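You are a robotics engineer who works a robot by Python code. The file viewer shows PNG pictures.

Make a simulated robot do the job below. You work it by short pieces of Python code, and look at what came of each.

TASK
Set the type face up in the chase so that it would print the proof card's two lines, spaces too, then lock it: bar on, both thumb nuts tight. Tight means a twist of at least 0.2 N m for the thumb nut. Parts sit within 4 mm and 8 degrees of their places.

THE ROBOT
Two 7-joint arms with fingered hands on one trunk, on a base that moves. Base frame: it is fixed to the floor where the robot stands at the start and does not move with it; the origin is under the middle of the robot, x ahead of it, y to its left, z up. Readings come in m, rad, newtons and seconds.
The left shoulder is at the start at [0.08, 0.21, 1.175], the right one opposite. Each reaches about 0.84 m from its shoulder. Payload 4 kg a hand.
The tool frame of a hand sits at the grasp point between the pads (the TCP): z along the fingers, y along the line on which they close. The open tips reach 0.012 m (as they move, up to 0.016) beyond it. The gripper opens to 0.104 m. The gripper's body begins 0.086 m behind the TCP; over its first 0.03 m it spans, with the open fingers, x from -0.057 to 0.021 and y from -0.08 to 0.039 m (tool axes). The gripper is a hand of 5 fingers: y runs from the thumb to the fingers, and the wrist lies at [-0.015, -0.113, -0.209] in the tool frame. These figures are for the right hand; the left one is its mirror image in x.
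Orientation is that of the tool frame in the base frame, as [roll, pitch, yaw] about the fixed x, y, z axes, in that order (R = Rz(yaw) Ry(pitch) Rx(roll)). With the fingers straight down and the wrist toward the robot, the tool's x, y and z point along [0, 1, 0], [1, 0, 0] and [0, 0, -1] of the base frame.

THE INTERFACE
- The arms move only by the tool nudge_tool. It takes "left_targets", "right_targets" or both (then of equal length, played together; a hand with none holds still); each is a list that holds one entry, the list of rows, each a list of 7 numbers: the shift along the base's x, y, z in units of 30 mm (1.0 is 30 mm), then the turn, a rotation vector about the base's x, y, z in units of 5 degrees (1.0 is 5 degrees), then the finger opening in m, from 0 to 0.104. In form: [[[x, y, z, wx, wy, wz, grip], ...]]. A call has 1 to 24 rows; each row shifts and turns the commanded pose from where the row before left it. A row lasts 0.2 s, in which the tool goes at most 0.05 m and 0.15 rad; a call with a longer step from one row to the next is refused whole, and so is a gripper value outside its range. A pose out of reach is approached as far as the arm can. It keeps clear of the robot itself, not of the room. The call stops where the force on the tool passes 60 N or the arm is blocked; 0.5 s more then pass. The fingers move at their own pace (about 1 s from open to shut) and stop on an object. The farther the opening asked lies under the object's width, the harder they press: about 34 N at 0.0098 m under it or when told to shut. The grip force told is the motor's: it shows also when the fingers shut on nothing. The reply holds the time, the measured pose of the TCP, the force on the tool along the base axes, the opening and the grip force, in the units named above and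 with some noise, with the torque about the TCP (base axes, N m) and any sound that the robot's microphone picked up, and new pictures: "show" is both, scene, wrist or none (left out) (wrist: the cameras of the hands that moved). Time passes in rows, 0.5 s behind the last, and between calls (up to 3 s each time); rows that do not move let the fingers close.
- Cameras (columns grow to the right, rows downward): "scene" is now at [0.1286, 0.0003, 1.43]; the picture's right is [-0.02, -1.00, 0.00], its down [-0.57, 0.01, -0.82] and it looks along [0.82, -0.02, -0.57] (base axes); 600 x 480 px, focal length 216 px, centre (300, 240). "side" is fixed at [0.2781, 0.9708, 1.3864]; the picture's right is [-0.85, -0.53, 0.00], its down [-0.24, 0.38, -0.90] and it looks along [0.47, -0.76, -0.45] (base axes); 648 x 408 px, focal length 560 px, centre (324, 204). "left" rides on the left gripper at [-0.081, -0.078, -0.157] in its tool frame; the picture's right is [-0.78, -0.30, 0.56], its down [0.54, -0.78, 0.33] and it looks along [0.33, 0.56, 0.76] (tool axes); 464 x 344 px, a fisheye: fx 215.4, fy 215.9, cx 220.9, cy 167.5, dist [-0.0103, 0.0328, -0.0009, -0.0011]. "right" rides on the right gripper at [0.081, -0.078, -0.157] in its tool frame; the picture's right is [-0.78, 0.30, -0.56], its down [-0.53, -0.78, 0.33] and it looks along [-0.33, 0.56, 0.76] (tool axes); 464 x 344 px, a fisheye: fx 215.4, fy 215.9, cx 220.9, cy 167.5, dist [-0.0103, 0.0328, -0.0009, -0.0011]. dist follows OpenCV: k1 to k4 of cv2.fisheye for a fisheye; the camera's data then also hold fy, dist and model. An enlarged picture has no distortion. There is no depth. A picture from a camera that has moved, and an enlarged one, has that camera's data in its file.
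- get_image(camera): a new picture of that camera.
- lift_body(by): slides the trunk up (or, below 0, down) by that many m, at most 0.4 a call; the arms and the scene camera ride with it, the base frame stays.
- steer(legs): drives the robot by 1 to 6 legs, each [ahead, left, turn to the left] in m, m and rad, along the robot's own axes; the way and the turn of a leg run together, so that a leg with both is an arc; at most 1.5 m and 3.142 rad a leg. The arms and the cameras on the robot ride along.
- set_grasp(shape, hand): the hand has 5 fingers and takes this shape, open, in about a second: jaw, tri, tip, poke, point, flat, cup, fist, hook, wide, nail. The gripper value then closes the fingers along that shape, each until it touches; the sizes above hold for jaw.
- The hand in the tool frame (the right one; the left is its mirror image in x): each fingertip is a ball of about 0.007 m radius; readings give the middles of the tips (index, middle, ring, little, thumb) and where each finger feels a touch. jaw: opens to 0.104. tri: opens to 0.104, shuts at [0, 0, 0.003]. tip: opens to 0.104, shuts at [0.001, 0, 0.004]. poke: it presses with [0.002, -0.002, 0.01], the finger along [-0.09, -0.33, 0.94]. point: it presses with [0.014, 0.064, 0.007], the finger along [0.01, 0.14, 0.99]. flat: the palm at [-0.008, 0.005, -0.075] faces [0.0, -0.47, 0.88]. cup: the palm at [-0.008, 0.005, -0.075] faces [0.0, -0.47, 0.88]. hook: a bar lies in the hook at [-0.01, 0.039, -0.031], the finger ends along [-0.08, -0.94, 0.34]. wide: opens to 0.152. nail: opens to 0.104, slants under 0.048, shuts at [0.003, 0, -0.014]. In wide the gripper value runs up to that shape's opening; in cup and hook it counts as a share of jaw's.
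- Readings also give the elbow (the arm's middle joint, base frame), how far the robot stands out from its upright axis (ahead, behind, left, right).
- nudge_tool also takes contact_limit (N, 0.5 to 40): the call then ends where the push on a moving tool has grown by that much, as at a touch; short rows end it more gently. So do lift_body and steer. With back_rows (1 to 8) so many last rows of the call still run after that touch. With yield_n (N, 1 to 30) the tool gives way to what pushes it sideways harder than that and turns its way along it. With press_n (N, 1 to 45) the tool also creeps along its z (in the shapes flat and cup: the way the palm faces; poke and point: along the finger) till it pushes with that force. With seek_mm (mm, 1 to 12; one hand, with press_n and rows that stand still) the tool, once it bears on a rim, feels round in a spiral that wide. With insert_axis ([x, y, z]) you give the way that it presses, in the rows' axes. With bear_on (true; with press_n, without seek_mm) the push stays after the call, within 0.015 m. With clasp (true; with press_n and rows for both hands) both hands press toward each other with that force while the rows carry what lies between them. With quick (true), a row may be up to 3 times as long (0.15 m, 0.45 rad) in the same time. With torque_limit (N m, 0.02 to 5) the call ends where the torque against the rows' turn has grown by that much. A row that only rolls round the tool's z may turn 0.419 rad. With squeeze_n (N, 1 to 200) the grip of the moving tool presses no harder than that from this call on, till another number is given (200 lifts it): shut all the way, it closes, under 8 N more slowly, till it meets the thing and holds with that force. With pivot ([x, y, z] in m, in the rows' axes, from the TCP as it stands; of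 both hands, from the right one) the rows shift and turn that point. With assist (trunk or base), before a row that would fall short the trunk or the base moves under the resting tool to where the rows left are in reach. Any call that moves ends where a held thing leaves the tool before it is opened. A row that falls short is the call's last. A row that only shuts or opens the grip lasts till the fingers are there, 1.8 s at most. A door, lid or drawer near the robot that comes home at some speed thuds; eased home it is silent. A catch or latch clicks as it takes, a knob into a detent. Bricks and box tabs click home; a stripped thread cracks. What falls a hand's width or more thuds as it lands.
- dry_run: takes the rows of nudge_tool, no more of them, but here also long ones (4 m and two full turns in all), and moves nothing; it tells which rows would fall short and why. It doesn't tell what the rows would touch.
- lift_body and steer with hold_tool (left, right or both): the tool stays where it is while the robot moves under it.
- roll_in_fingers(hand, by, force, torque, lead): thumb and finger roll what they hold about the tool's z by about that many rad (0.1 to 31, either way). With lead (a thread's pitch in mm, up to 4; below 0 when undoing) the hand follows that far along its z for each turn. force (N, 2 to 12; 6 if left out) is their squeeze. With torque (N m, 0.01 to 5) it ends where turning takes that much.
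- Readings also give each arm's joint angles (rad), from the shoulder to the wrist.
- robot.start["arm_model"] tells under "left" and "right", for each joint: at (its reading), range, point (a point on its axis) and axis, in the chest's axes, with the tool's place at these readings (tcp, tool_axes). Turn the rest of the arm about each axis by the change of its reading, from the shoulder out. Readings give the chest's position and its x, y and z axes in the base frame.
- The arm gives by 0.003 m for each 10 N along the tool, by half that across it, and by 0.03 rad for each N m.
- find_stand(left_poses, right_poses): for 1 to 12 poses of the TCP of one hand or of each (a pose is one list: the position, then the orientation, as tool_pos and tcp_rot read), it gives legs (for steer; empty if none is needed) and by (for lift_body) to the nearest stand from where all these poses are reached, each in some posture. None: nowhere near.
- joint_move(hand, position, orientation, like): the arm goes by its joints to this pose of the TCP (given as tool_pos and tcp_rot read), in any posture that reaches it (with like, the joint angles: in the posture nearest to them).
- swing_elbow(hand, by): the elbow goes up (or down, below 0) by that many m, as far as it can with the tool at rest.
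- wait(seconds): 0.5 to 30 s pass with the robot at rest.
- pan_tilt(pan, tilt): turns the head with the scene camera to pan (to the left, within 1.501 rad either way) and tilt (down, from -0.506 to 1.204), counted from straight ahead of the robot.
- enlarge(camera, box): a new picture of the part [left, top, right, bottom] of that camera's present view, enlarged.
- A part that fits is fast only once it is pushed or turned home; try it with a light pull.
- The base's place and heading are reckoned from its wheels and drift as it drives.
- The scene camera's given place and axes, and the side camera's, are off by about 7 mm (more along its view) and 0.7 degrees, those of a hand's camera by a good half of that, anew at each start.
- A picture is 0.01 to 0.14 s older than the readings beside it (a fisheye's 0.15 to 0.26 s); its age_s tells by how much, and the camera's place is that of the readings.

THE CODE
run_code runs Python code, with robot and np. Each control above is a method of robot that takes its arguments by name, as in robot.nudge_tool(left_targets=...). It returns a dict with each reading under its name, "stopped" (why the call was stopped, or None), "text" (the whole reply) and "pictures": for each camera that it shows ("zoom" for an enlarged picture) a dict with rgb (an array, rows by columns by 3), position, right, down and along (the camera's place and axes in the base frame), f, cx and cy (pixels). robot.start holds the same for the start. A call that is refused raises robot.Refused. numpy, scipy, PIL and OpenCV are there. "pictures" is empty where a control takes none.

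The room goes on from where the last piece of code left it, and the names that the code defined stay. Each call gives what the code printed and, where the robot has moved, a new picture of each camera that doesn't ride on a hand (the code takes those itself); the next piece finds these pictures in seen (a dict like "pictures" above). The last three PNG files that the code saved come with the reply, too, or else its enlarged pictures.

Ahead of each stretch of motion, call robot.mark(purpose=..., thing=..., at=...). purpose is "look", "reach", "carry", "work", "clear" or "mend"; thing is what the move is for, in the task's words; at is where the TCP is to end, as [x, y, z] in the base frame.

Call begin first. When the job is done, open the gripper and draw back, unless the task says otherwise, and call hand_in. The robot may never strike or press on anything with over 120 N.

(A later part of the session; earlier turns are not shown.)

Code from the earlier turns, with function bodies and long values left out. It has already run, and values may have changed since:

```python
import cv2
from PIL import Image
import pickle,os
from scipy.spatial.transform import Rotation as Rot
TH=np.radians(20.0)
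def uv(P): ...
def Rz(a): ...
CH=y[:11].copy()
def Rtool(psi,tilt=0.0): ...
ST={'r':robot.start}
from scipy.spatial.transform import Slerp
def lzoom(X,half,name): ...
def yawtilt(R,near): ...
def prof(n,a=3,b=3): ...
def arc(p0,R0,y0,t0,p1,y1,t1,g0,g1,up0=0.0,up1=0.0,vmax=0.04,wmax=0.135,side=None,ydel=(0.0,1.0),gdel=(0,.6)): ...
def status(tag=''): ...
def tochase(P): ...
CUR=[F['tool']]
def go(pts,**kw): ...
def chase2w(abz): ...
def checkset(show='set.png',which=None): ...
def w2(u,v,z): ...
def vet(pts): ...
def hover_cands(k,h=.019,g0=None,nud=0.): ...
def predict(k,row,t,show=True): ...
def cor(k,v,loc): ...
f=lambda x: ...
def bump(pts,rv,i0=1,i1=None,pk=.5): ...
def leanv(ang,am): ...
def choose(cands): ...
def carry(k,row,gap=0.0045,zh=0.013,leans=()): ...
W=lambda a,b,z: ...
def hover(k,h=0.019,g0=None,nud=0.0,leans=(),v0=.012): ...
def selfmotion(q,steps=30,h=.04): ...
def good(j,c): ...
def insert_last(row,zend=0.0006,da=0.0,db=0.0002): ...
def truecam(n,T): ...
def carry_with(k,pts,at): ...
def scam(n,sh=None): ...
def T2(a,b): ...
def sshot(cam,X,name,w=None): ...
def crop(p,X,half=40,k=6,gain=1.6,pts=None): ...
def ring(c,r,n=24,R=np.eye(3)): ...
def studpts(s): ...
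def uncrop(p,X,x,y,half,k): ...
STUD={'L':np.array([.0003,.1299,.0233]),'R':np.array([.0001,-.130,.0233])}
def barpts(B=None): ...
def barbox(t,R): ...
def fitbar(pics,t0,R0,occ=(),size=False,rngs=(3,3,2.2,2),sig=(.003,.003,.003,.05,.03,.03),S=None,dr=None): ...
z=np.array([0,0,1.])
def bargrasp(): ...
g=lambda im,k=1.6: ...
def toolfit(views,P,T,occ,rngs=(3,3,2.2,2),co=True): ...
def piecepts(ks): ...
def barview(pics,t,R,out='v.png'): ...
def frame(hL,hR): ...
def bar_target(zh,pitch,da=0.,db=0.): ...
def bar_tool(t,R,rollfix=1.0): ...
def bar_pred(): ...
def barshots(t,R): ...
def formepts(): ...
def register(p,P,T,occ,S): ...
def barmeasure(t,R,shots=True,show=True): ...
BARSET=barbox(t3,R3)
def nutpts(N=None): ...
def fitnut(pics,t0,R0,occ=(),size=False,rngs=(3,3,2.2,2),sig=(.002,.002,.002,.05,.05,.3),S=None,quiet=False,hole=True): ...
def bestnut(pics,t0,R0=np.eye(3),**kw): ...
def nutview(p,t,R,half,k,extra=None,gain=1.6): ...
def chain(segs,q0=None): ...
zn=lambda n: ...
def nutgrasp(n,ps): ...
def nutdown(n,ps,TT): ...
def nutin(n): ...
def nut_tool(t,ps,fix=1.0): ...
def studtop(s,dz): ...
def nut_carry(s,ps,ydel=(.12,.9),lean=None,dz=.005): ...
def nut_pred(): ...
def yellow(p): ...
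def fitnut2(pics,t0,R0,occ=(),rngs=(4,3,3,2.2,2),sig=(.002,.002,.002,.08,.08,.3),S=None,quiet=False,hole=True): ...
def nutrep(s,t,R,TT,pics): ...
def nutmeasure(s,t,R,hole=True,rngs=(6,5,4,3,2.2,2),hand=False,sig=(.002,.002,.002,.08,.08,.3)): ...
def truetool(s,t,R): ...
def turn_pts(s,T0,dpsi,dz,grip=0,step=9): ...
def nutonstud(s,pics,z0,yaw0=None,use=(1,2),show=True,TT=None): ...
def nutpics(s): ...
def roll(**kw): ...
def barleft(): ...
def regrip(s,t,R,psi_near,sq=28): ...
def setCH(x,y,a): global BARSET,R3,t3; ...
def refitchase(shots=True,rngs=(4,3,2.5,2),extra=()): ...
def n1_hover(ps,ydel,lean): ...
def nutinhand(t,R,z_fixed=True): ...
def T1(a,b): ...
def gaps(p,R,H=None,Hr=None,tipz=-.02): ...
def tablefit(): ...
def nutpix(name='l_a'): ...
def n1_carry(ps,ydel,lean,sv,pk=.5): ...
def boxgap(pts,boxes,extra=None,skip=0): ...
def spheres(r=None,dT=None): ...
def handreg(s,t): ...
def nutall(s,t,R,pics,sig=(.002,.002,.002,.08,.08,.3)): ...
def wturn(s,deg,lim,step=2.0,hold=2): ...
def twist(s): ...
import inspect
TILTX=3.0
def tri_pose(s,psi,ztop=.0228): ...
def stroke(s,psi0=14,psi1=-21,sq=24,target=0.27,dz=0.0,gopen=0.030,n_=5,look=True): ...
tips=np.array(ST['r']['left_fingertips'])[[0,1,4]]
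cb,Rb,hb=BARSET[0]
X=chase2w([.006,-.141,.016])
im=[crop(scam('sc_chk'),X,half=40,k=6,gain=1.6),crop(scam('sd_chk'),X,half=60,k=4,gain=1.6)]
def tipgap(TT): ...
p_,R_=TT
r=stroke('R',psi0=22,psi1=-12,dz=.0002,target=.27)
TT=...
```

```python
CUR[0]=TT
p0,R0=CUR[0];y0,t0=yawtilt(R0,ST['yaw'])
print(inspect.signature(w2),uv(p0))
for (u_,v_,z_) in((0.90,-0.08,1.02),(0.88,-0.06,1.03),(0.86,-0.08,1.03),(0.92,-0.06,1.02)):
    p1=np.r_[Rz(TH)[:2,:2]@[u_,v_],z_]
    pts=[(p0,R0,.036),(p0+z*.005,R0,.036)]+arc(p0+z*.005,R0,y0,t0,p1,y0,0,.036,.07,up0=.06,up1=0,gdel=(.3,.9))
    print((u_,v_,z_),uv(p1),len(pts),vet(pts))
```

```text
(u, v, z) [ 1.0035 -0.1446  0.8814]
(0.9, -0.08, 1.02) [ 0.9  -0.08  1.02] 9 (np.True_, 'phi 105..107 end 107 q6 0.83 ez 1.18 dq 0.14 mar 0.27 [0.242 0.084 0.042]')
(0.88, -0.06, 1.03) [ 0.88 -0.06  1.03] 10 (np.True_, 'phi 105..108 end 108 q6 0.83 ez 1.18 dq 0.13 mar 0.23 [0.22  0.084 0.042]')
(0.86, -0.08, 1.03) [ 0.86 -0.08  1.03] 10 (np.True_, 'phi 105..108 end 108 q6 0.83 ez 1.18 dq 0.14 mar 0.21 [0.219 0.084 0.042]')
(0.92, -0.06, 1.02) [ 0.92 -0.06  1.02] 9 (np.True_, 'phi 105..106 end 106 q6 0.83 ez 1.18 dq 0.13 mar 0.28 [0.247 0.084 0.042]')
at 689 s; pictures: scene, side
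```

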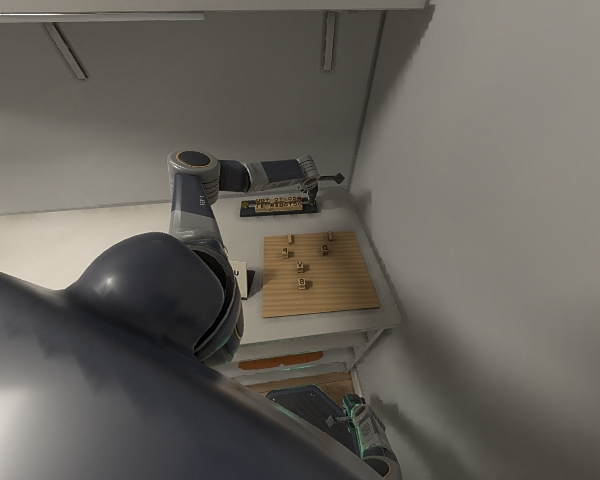

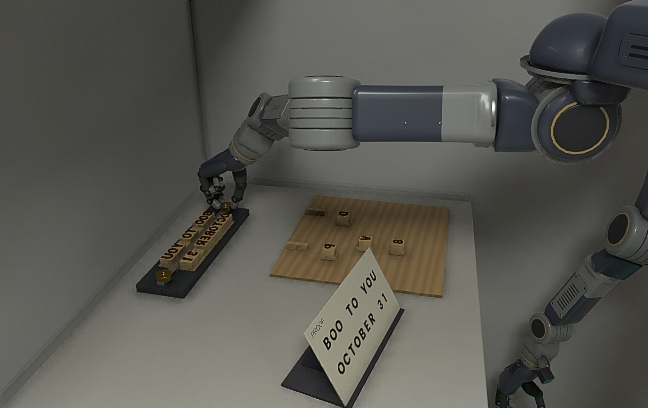

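```python
p1=w2(.88,-.06,1.02)
pts=[(p0,R0,.036),(p0+z*.005,R0,.036)]+arc(p0+z*.005,R0,y0,t0,p1,y0,0,.036,.07,up0=.06,up1=0,gdel=(.3,.9))
ok,d=vet(pts);print(ok,d)
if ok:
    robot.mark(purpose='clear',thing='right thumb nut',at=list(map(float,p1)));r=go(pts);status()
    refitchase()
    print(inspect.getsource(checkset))
```

```text
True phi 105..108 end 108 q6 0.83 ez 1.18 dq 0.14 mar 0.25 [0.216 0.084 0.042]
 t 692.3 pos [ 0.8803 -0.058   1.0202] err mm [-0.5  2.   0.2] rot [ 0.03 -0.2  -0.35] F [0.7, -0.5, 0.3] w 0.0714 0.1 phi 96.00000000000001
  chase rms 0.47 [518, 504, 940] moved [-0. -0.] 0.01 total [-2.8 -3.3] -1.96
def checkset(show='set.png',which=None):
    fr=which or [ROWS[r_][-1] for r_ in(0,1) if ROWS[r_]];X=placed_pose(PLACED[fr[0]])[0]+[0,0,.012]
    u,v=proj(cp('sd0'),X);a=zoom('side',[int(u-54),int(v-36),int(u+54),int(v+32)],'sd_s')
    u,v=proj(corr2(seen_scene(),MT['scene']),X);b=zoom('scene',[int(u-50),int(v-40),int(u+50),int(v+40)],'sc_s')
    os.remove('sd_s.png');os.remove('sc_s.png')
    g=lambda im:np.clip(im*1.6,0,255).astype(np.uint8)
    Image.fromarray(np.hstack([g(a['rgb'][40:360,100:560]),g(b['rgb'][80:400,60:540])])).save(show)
at 692 s; pictures: scene, side, v.png
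```

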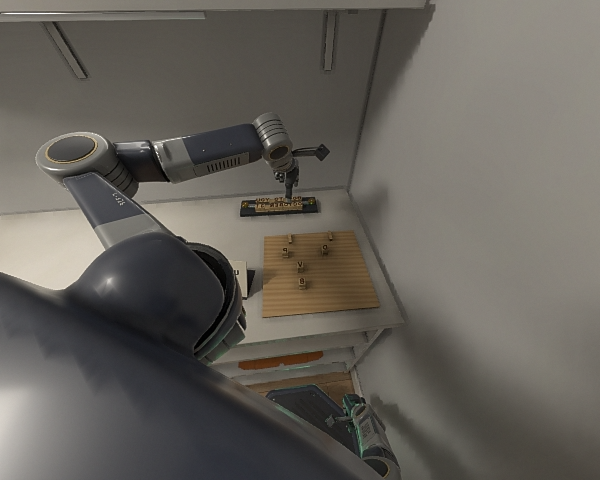

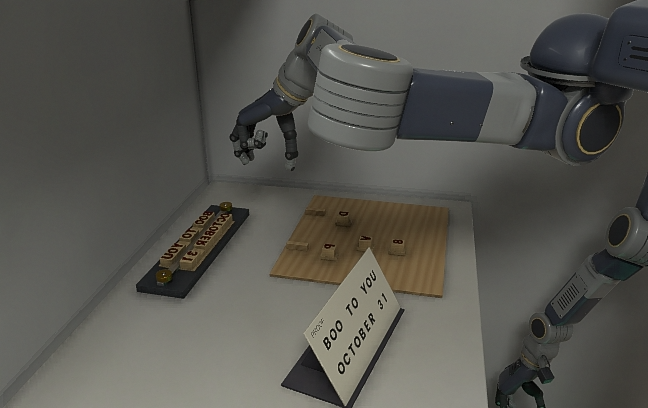

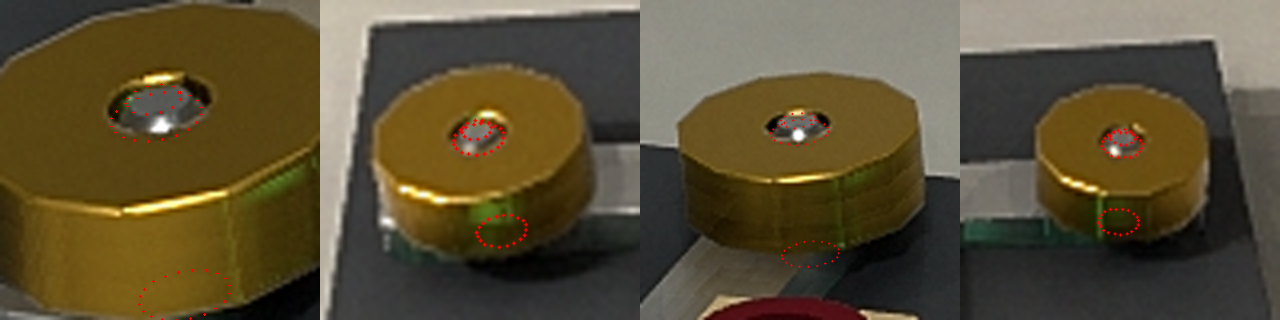

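```python
def enl(cam,box):
    r=robot.enlarge(camera=cam,box=box);return r['pictures']['zoom']['rgb']
a=enl('scene',[232,170,328,246]);b=enl('side',[110,195,280,302]);c=enl('side',[270,240,420,408])
G=lambda im,k=1.5:np.clip(im*k,0,255).astype(np.uint8)
Image.fromarray(cv2.resize(G(a),None,fx=2,fy=2,interpolation=cv2.INTER_CUBIC)[220:620]).save('f1.png')
Image.fromarray(cv2.resize(G(b),None,fx=1.8,fy=1.8,interpolation=cv2.INTER_CUBIC)).save('f2.png')
l=robot.get_image(camera='left')['pictures']['left']['rgb']
Image.fromarray(np.hstack([cv2.resize(G(l,1.2),(648,480)),cv2.resize(G(c,1.3),(int(c.shape[1]*480/c.shape[0]),480))])).save('f3.png')
```

```text
at 692 s; pictures: f1.png, f2.png, f3.png
```

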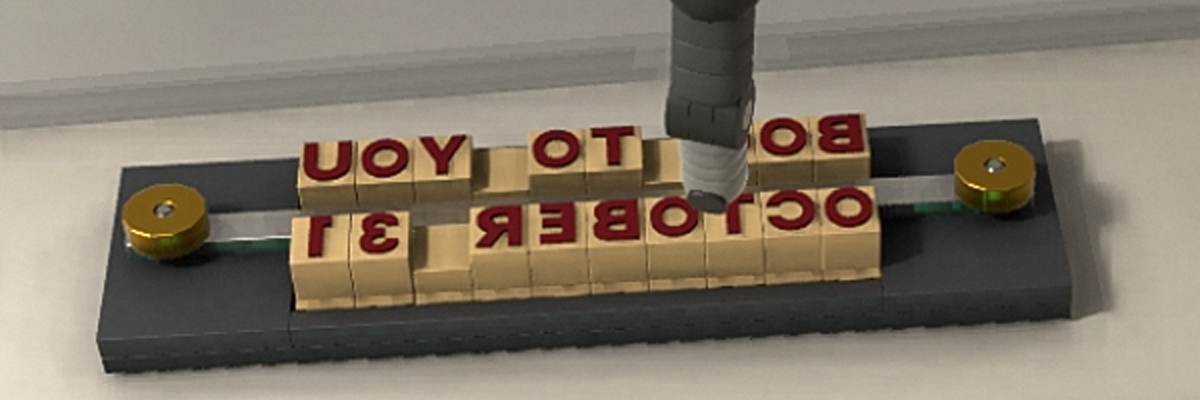

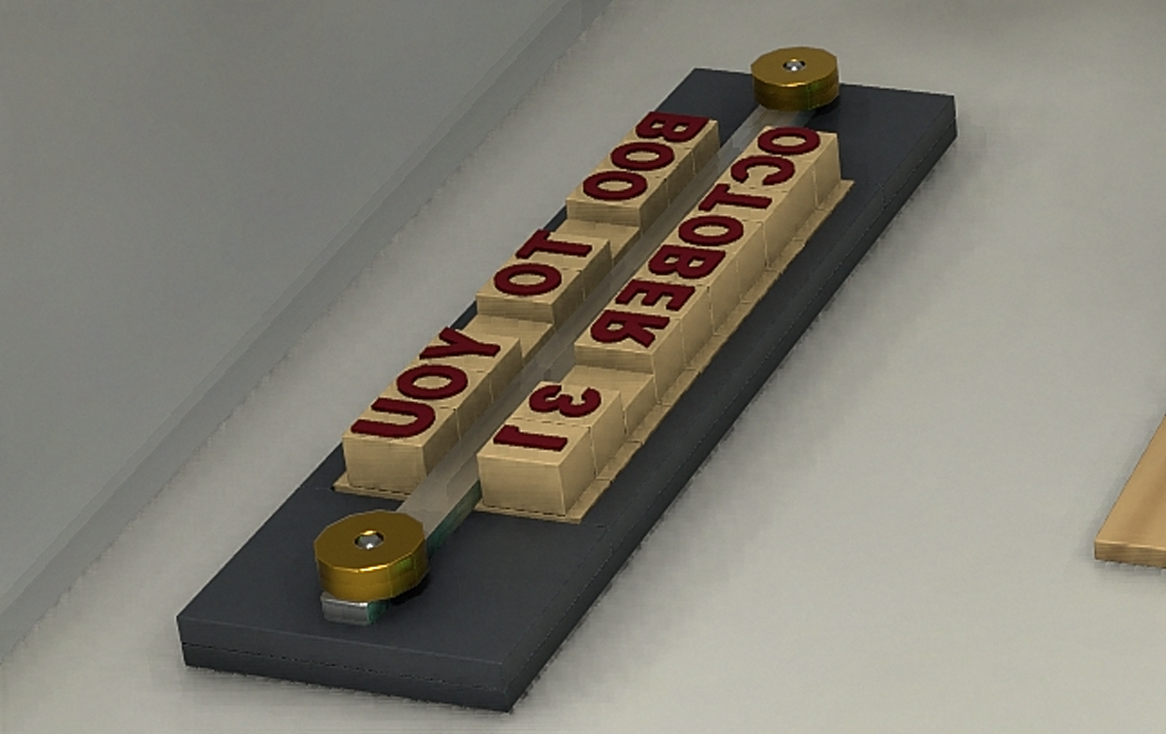

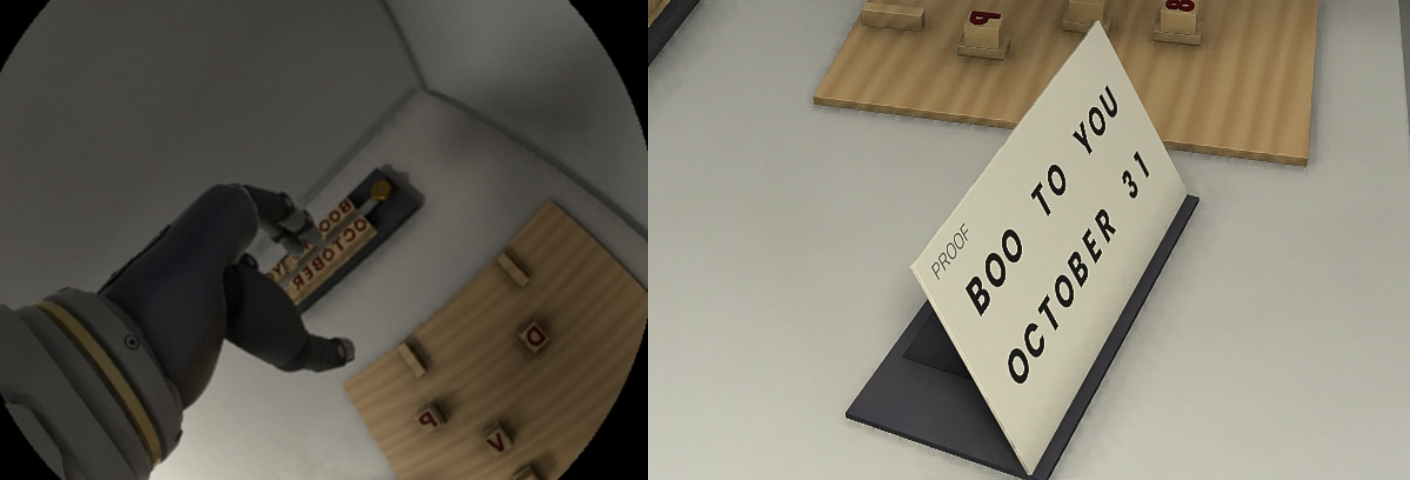

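Request:
hand_in()

```text
Handed in.
```

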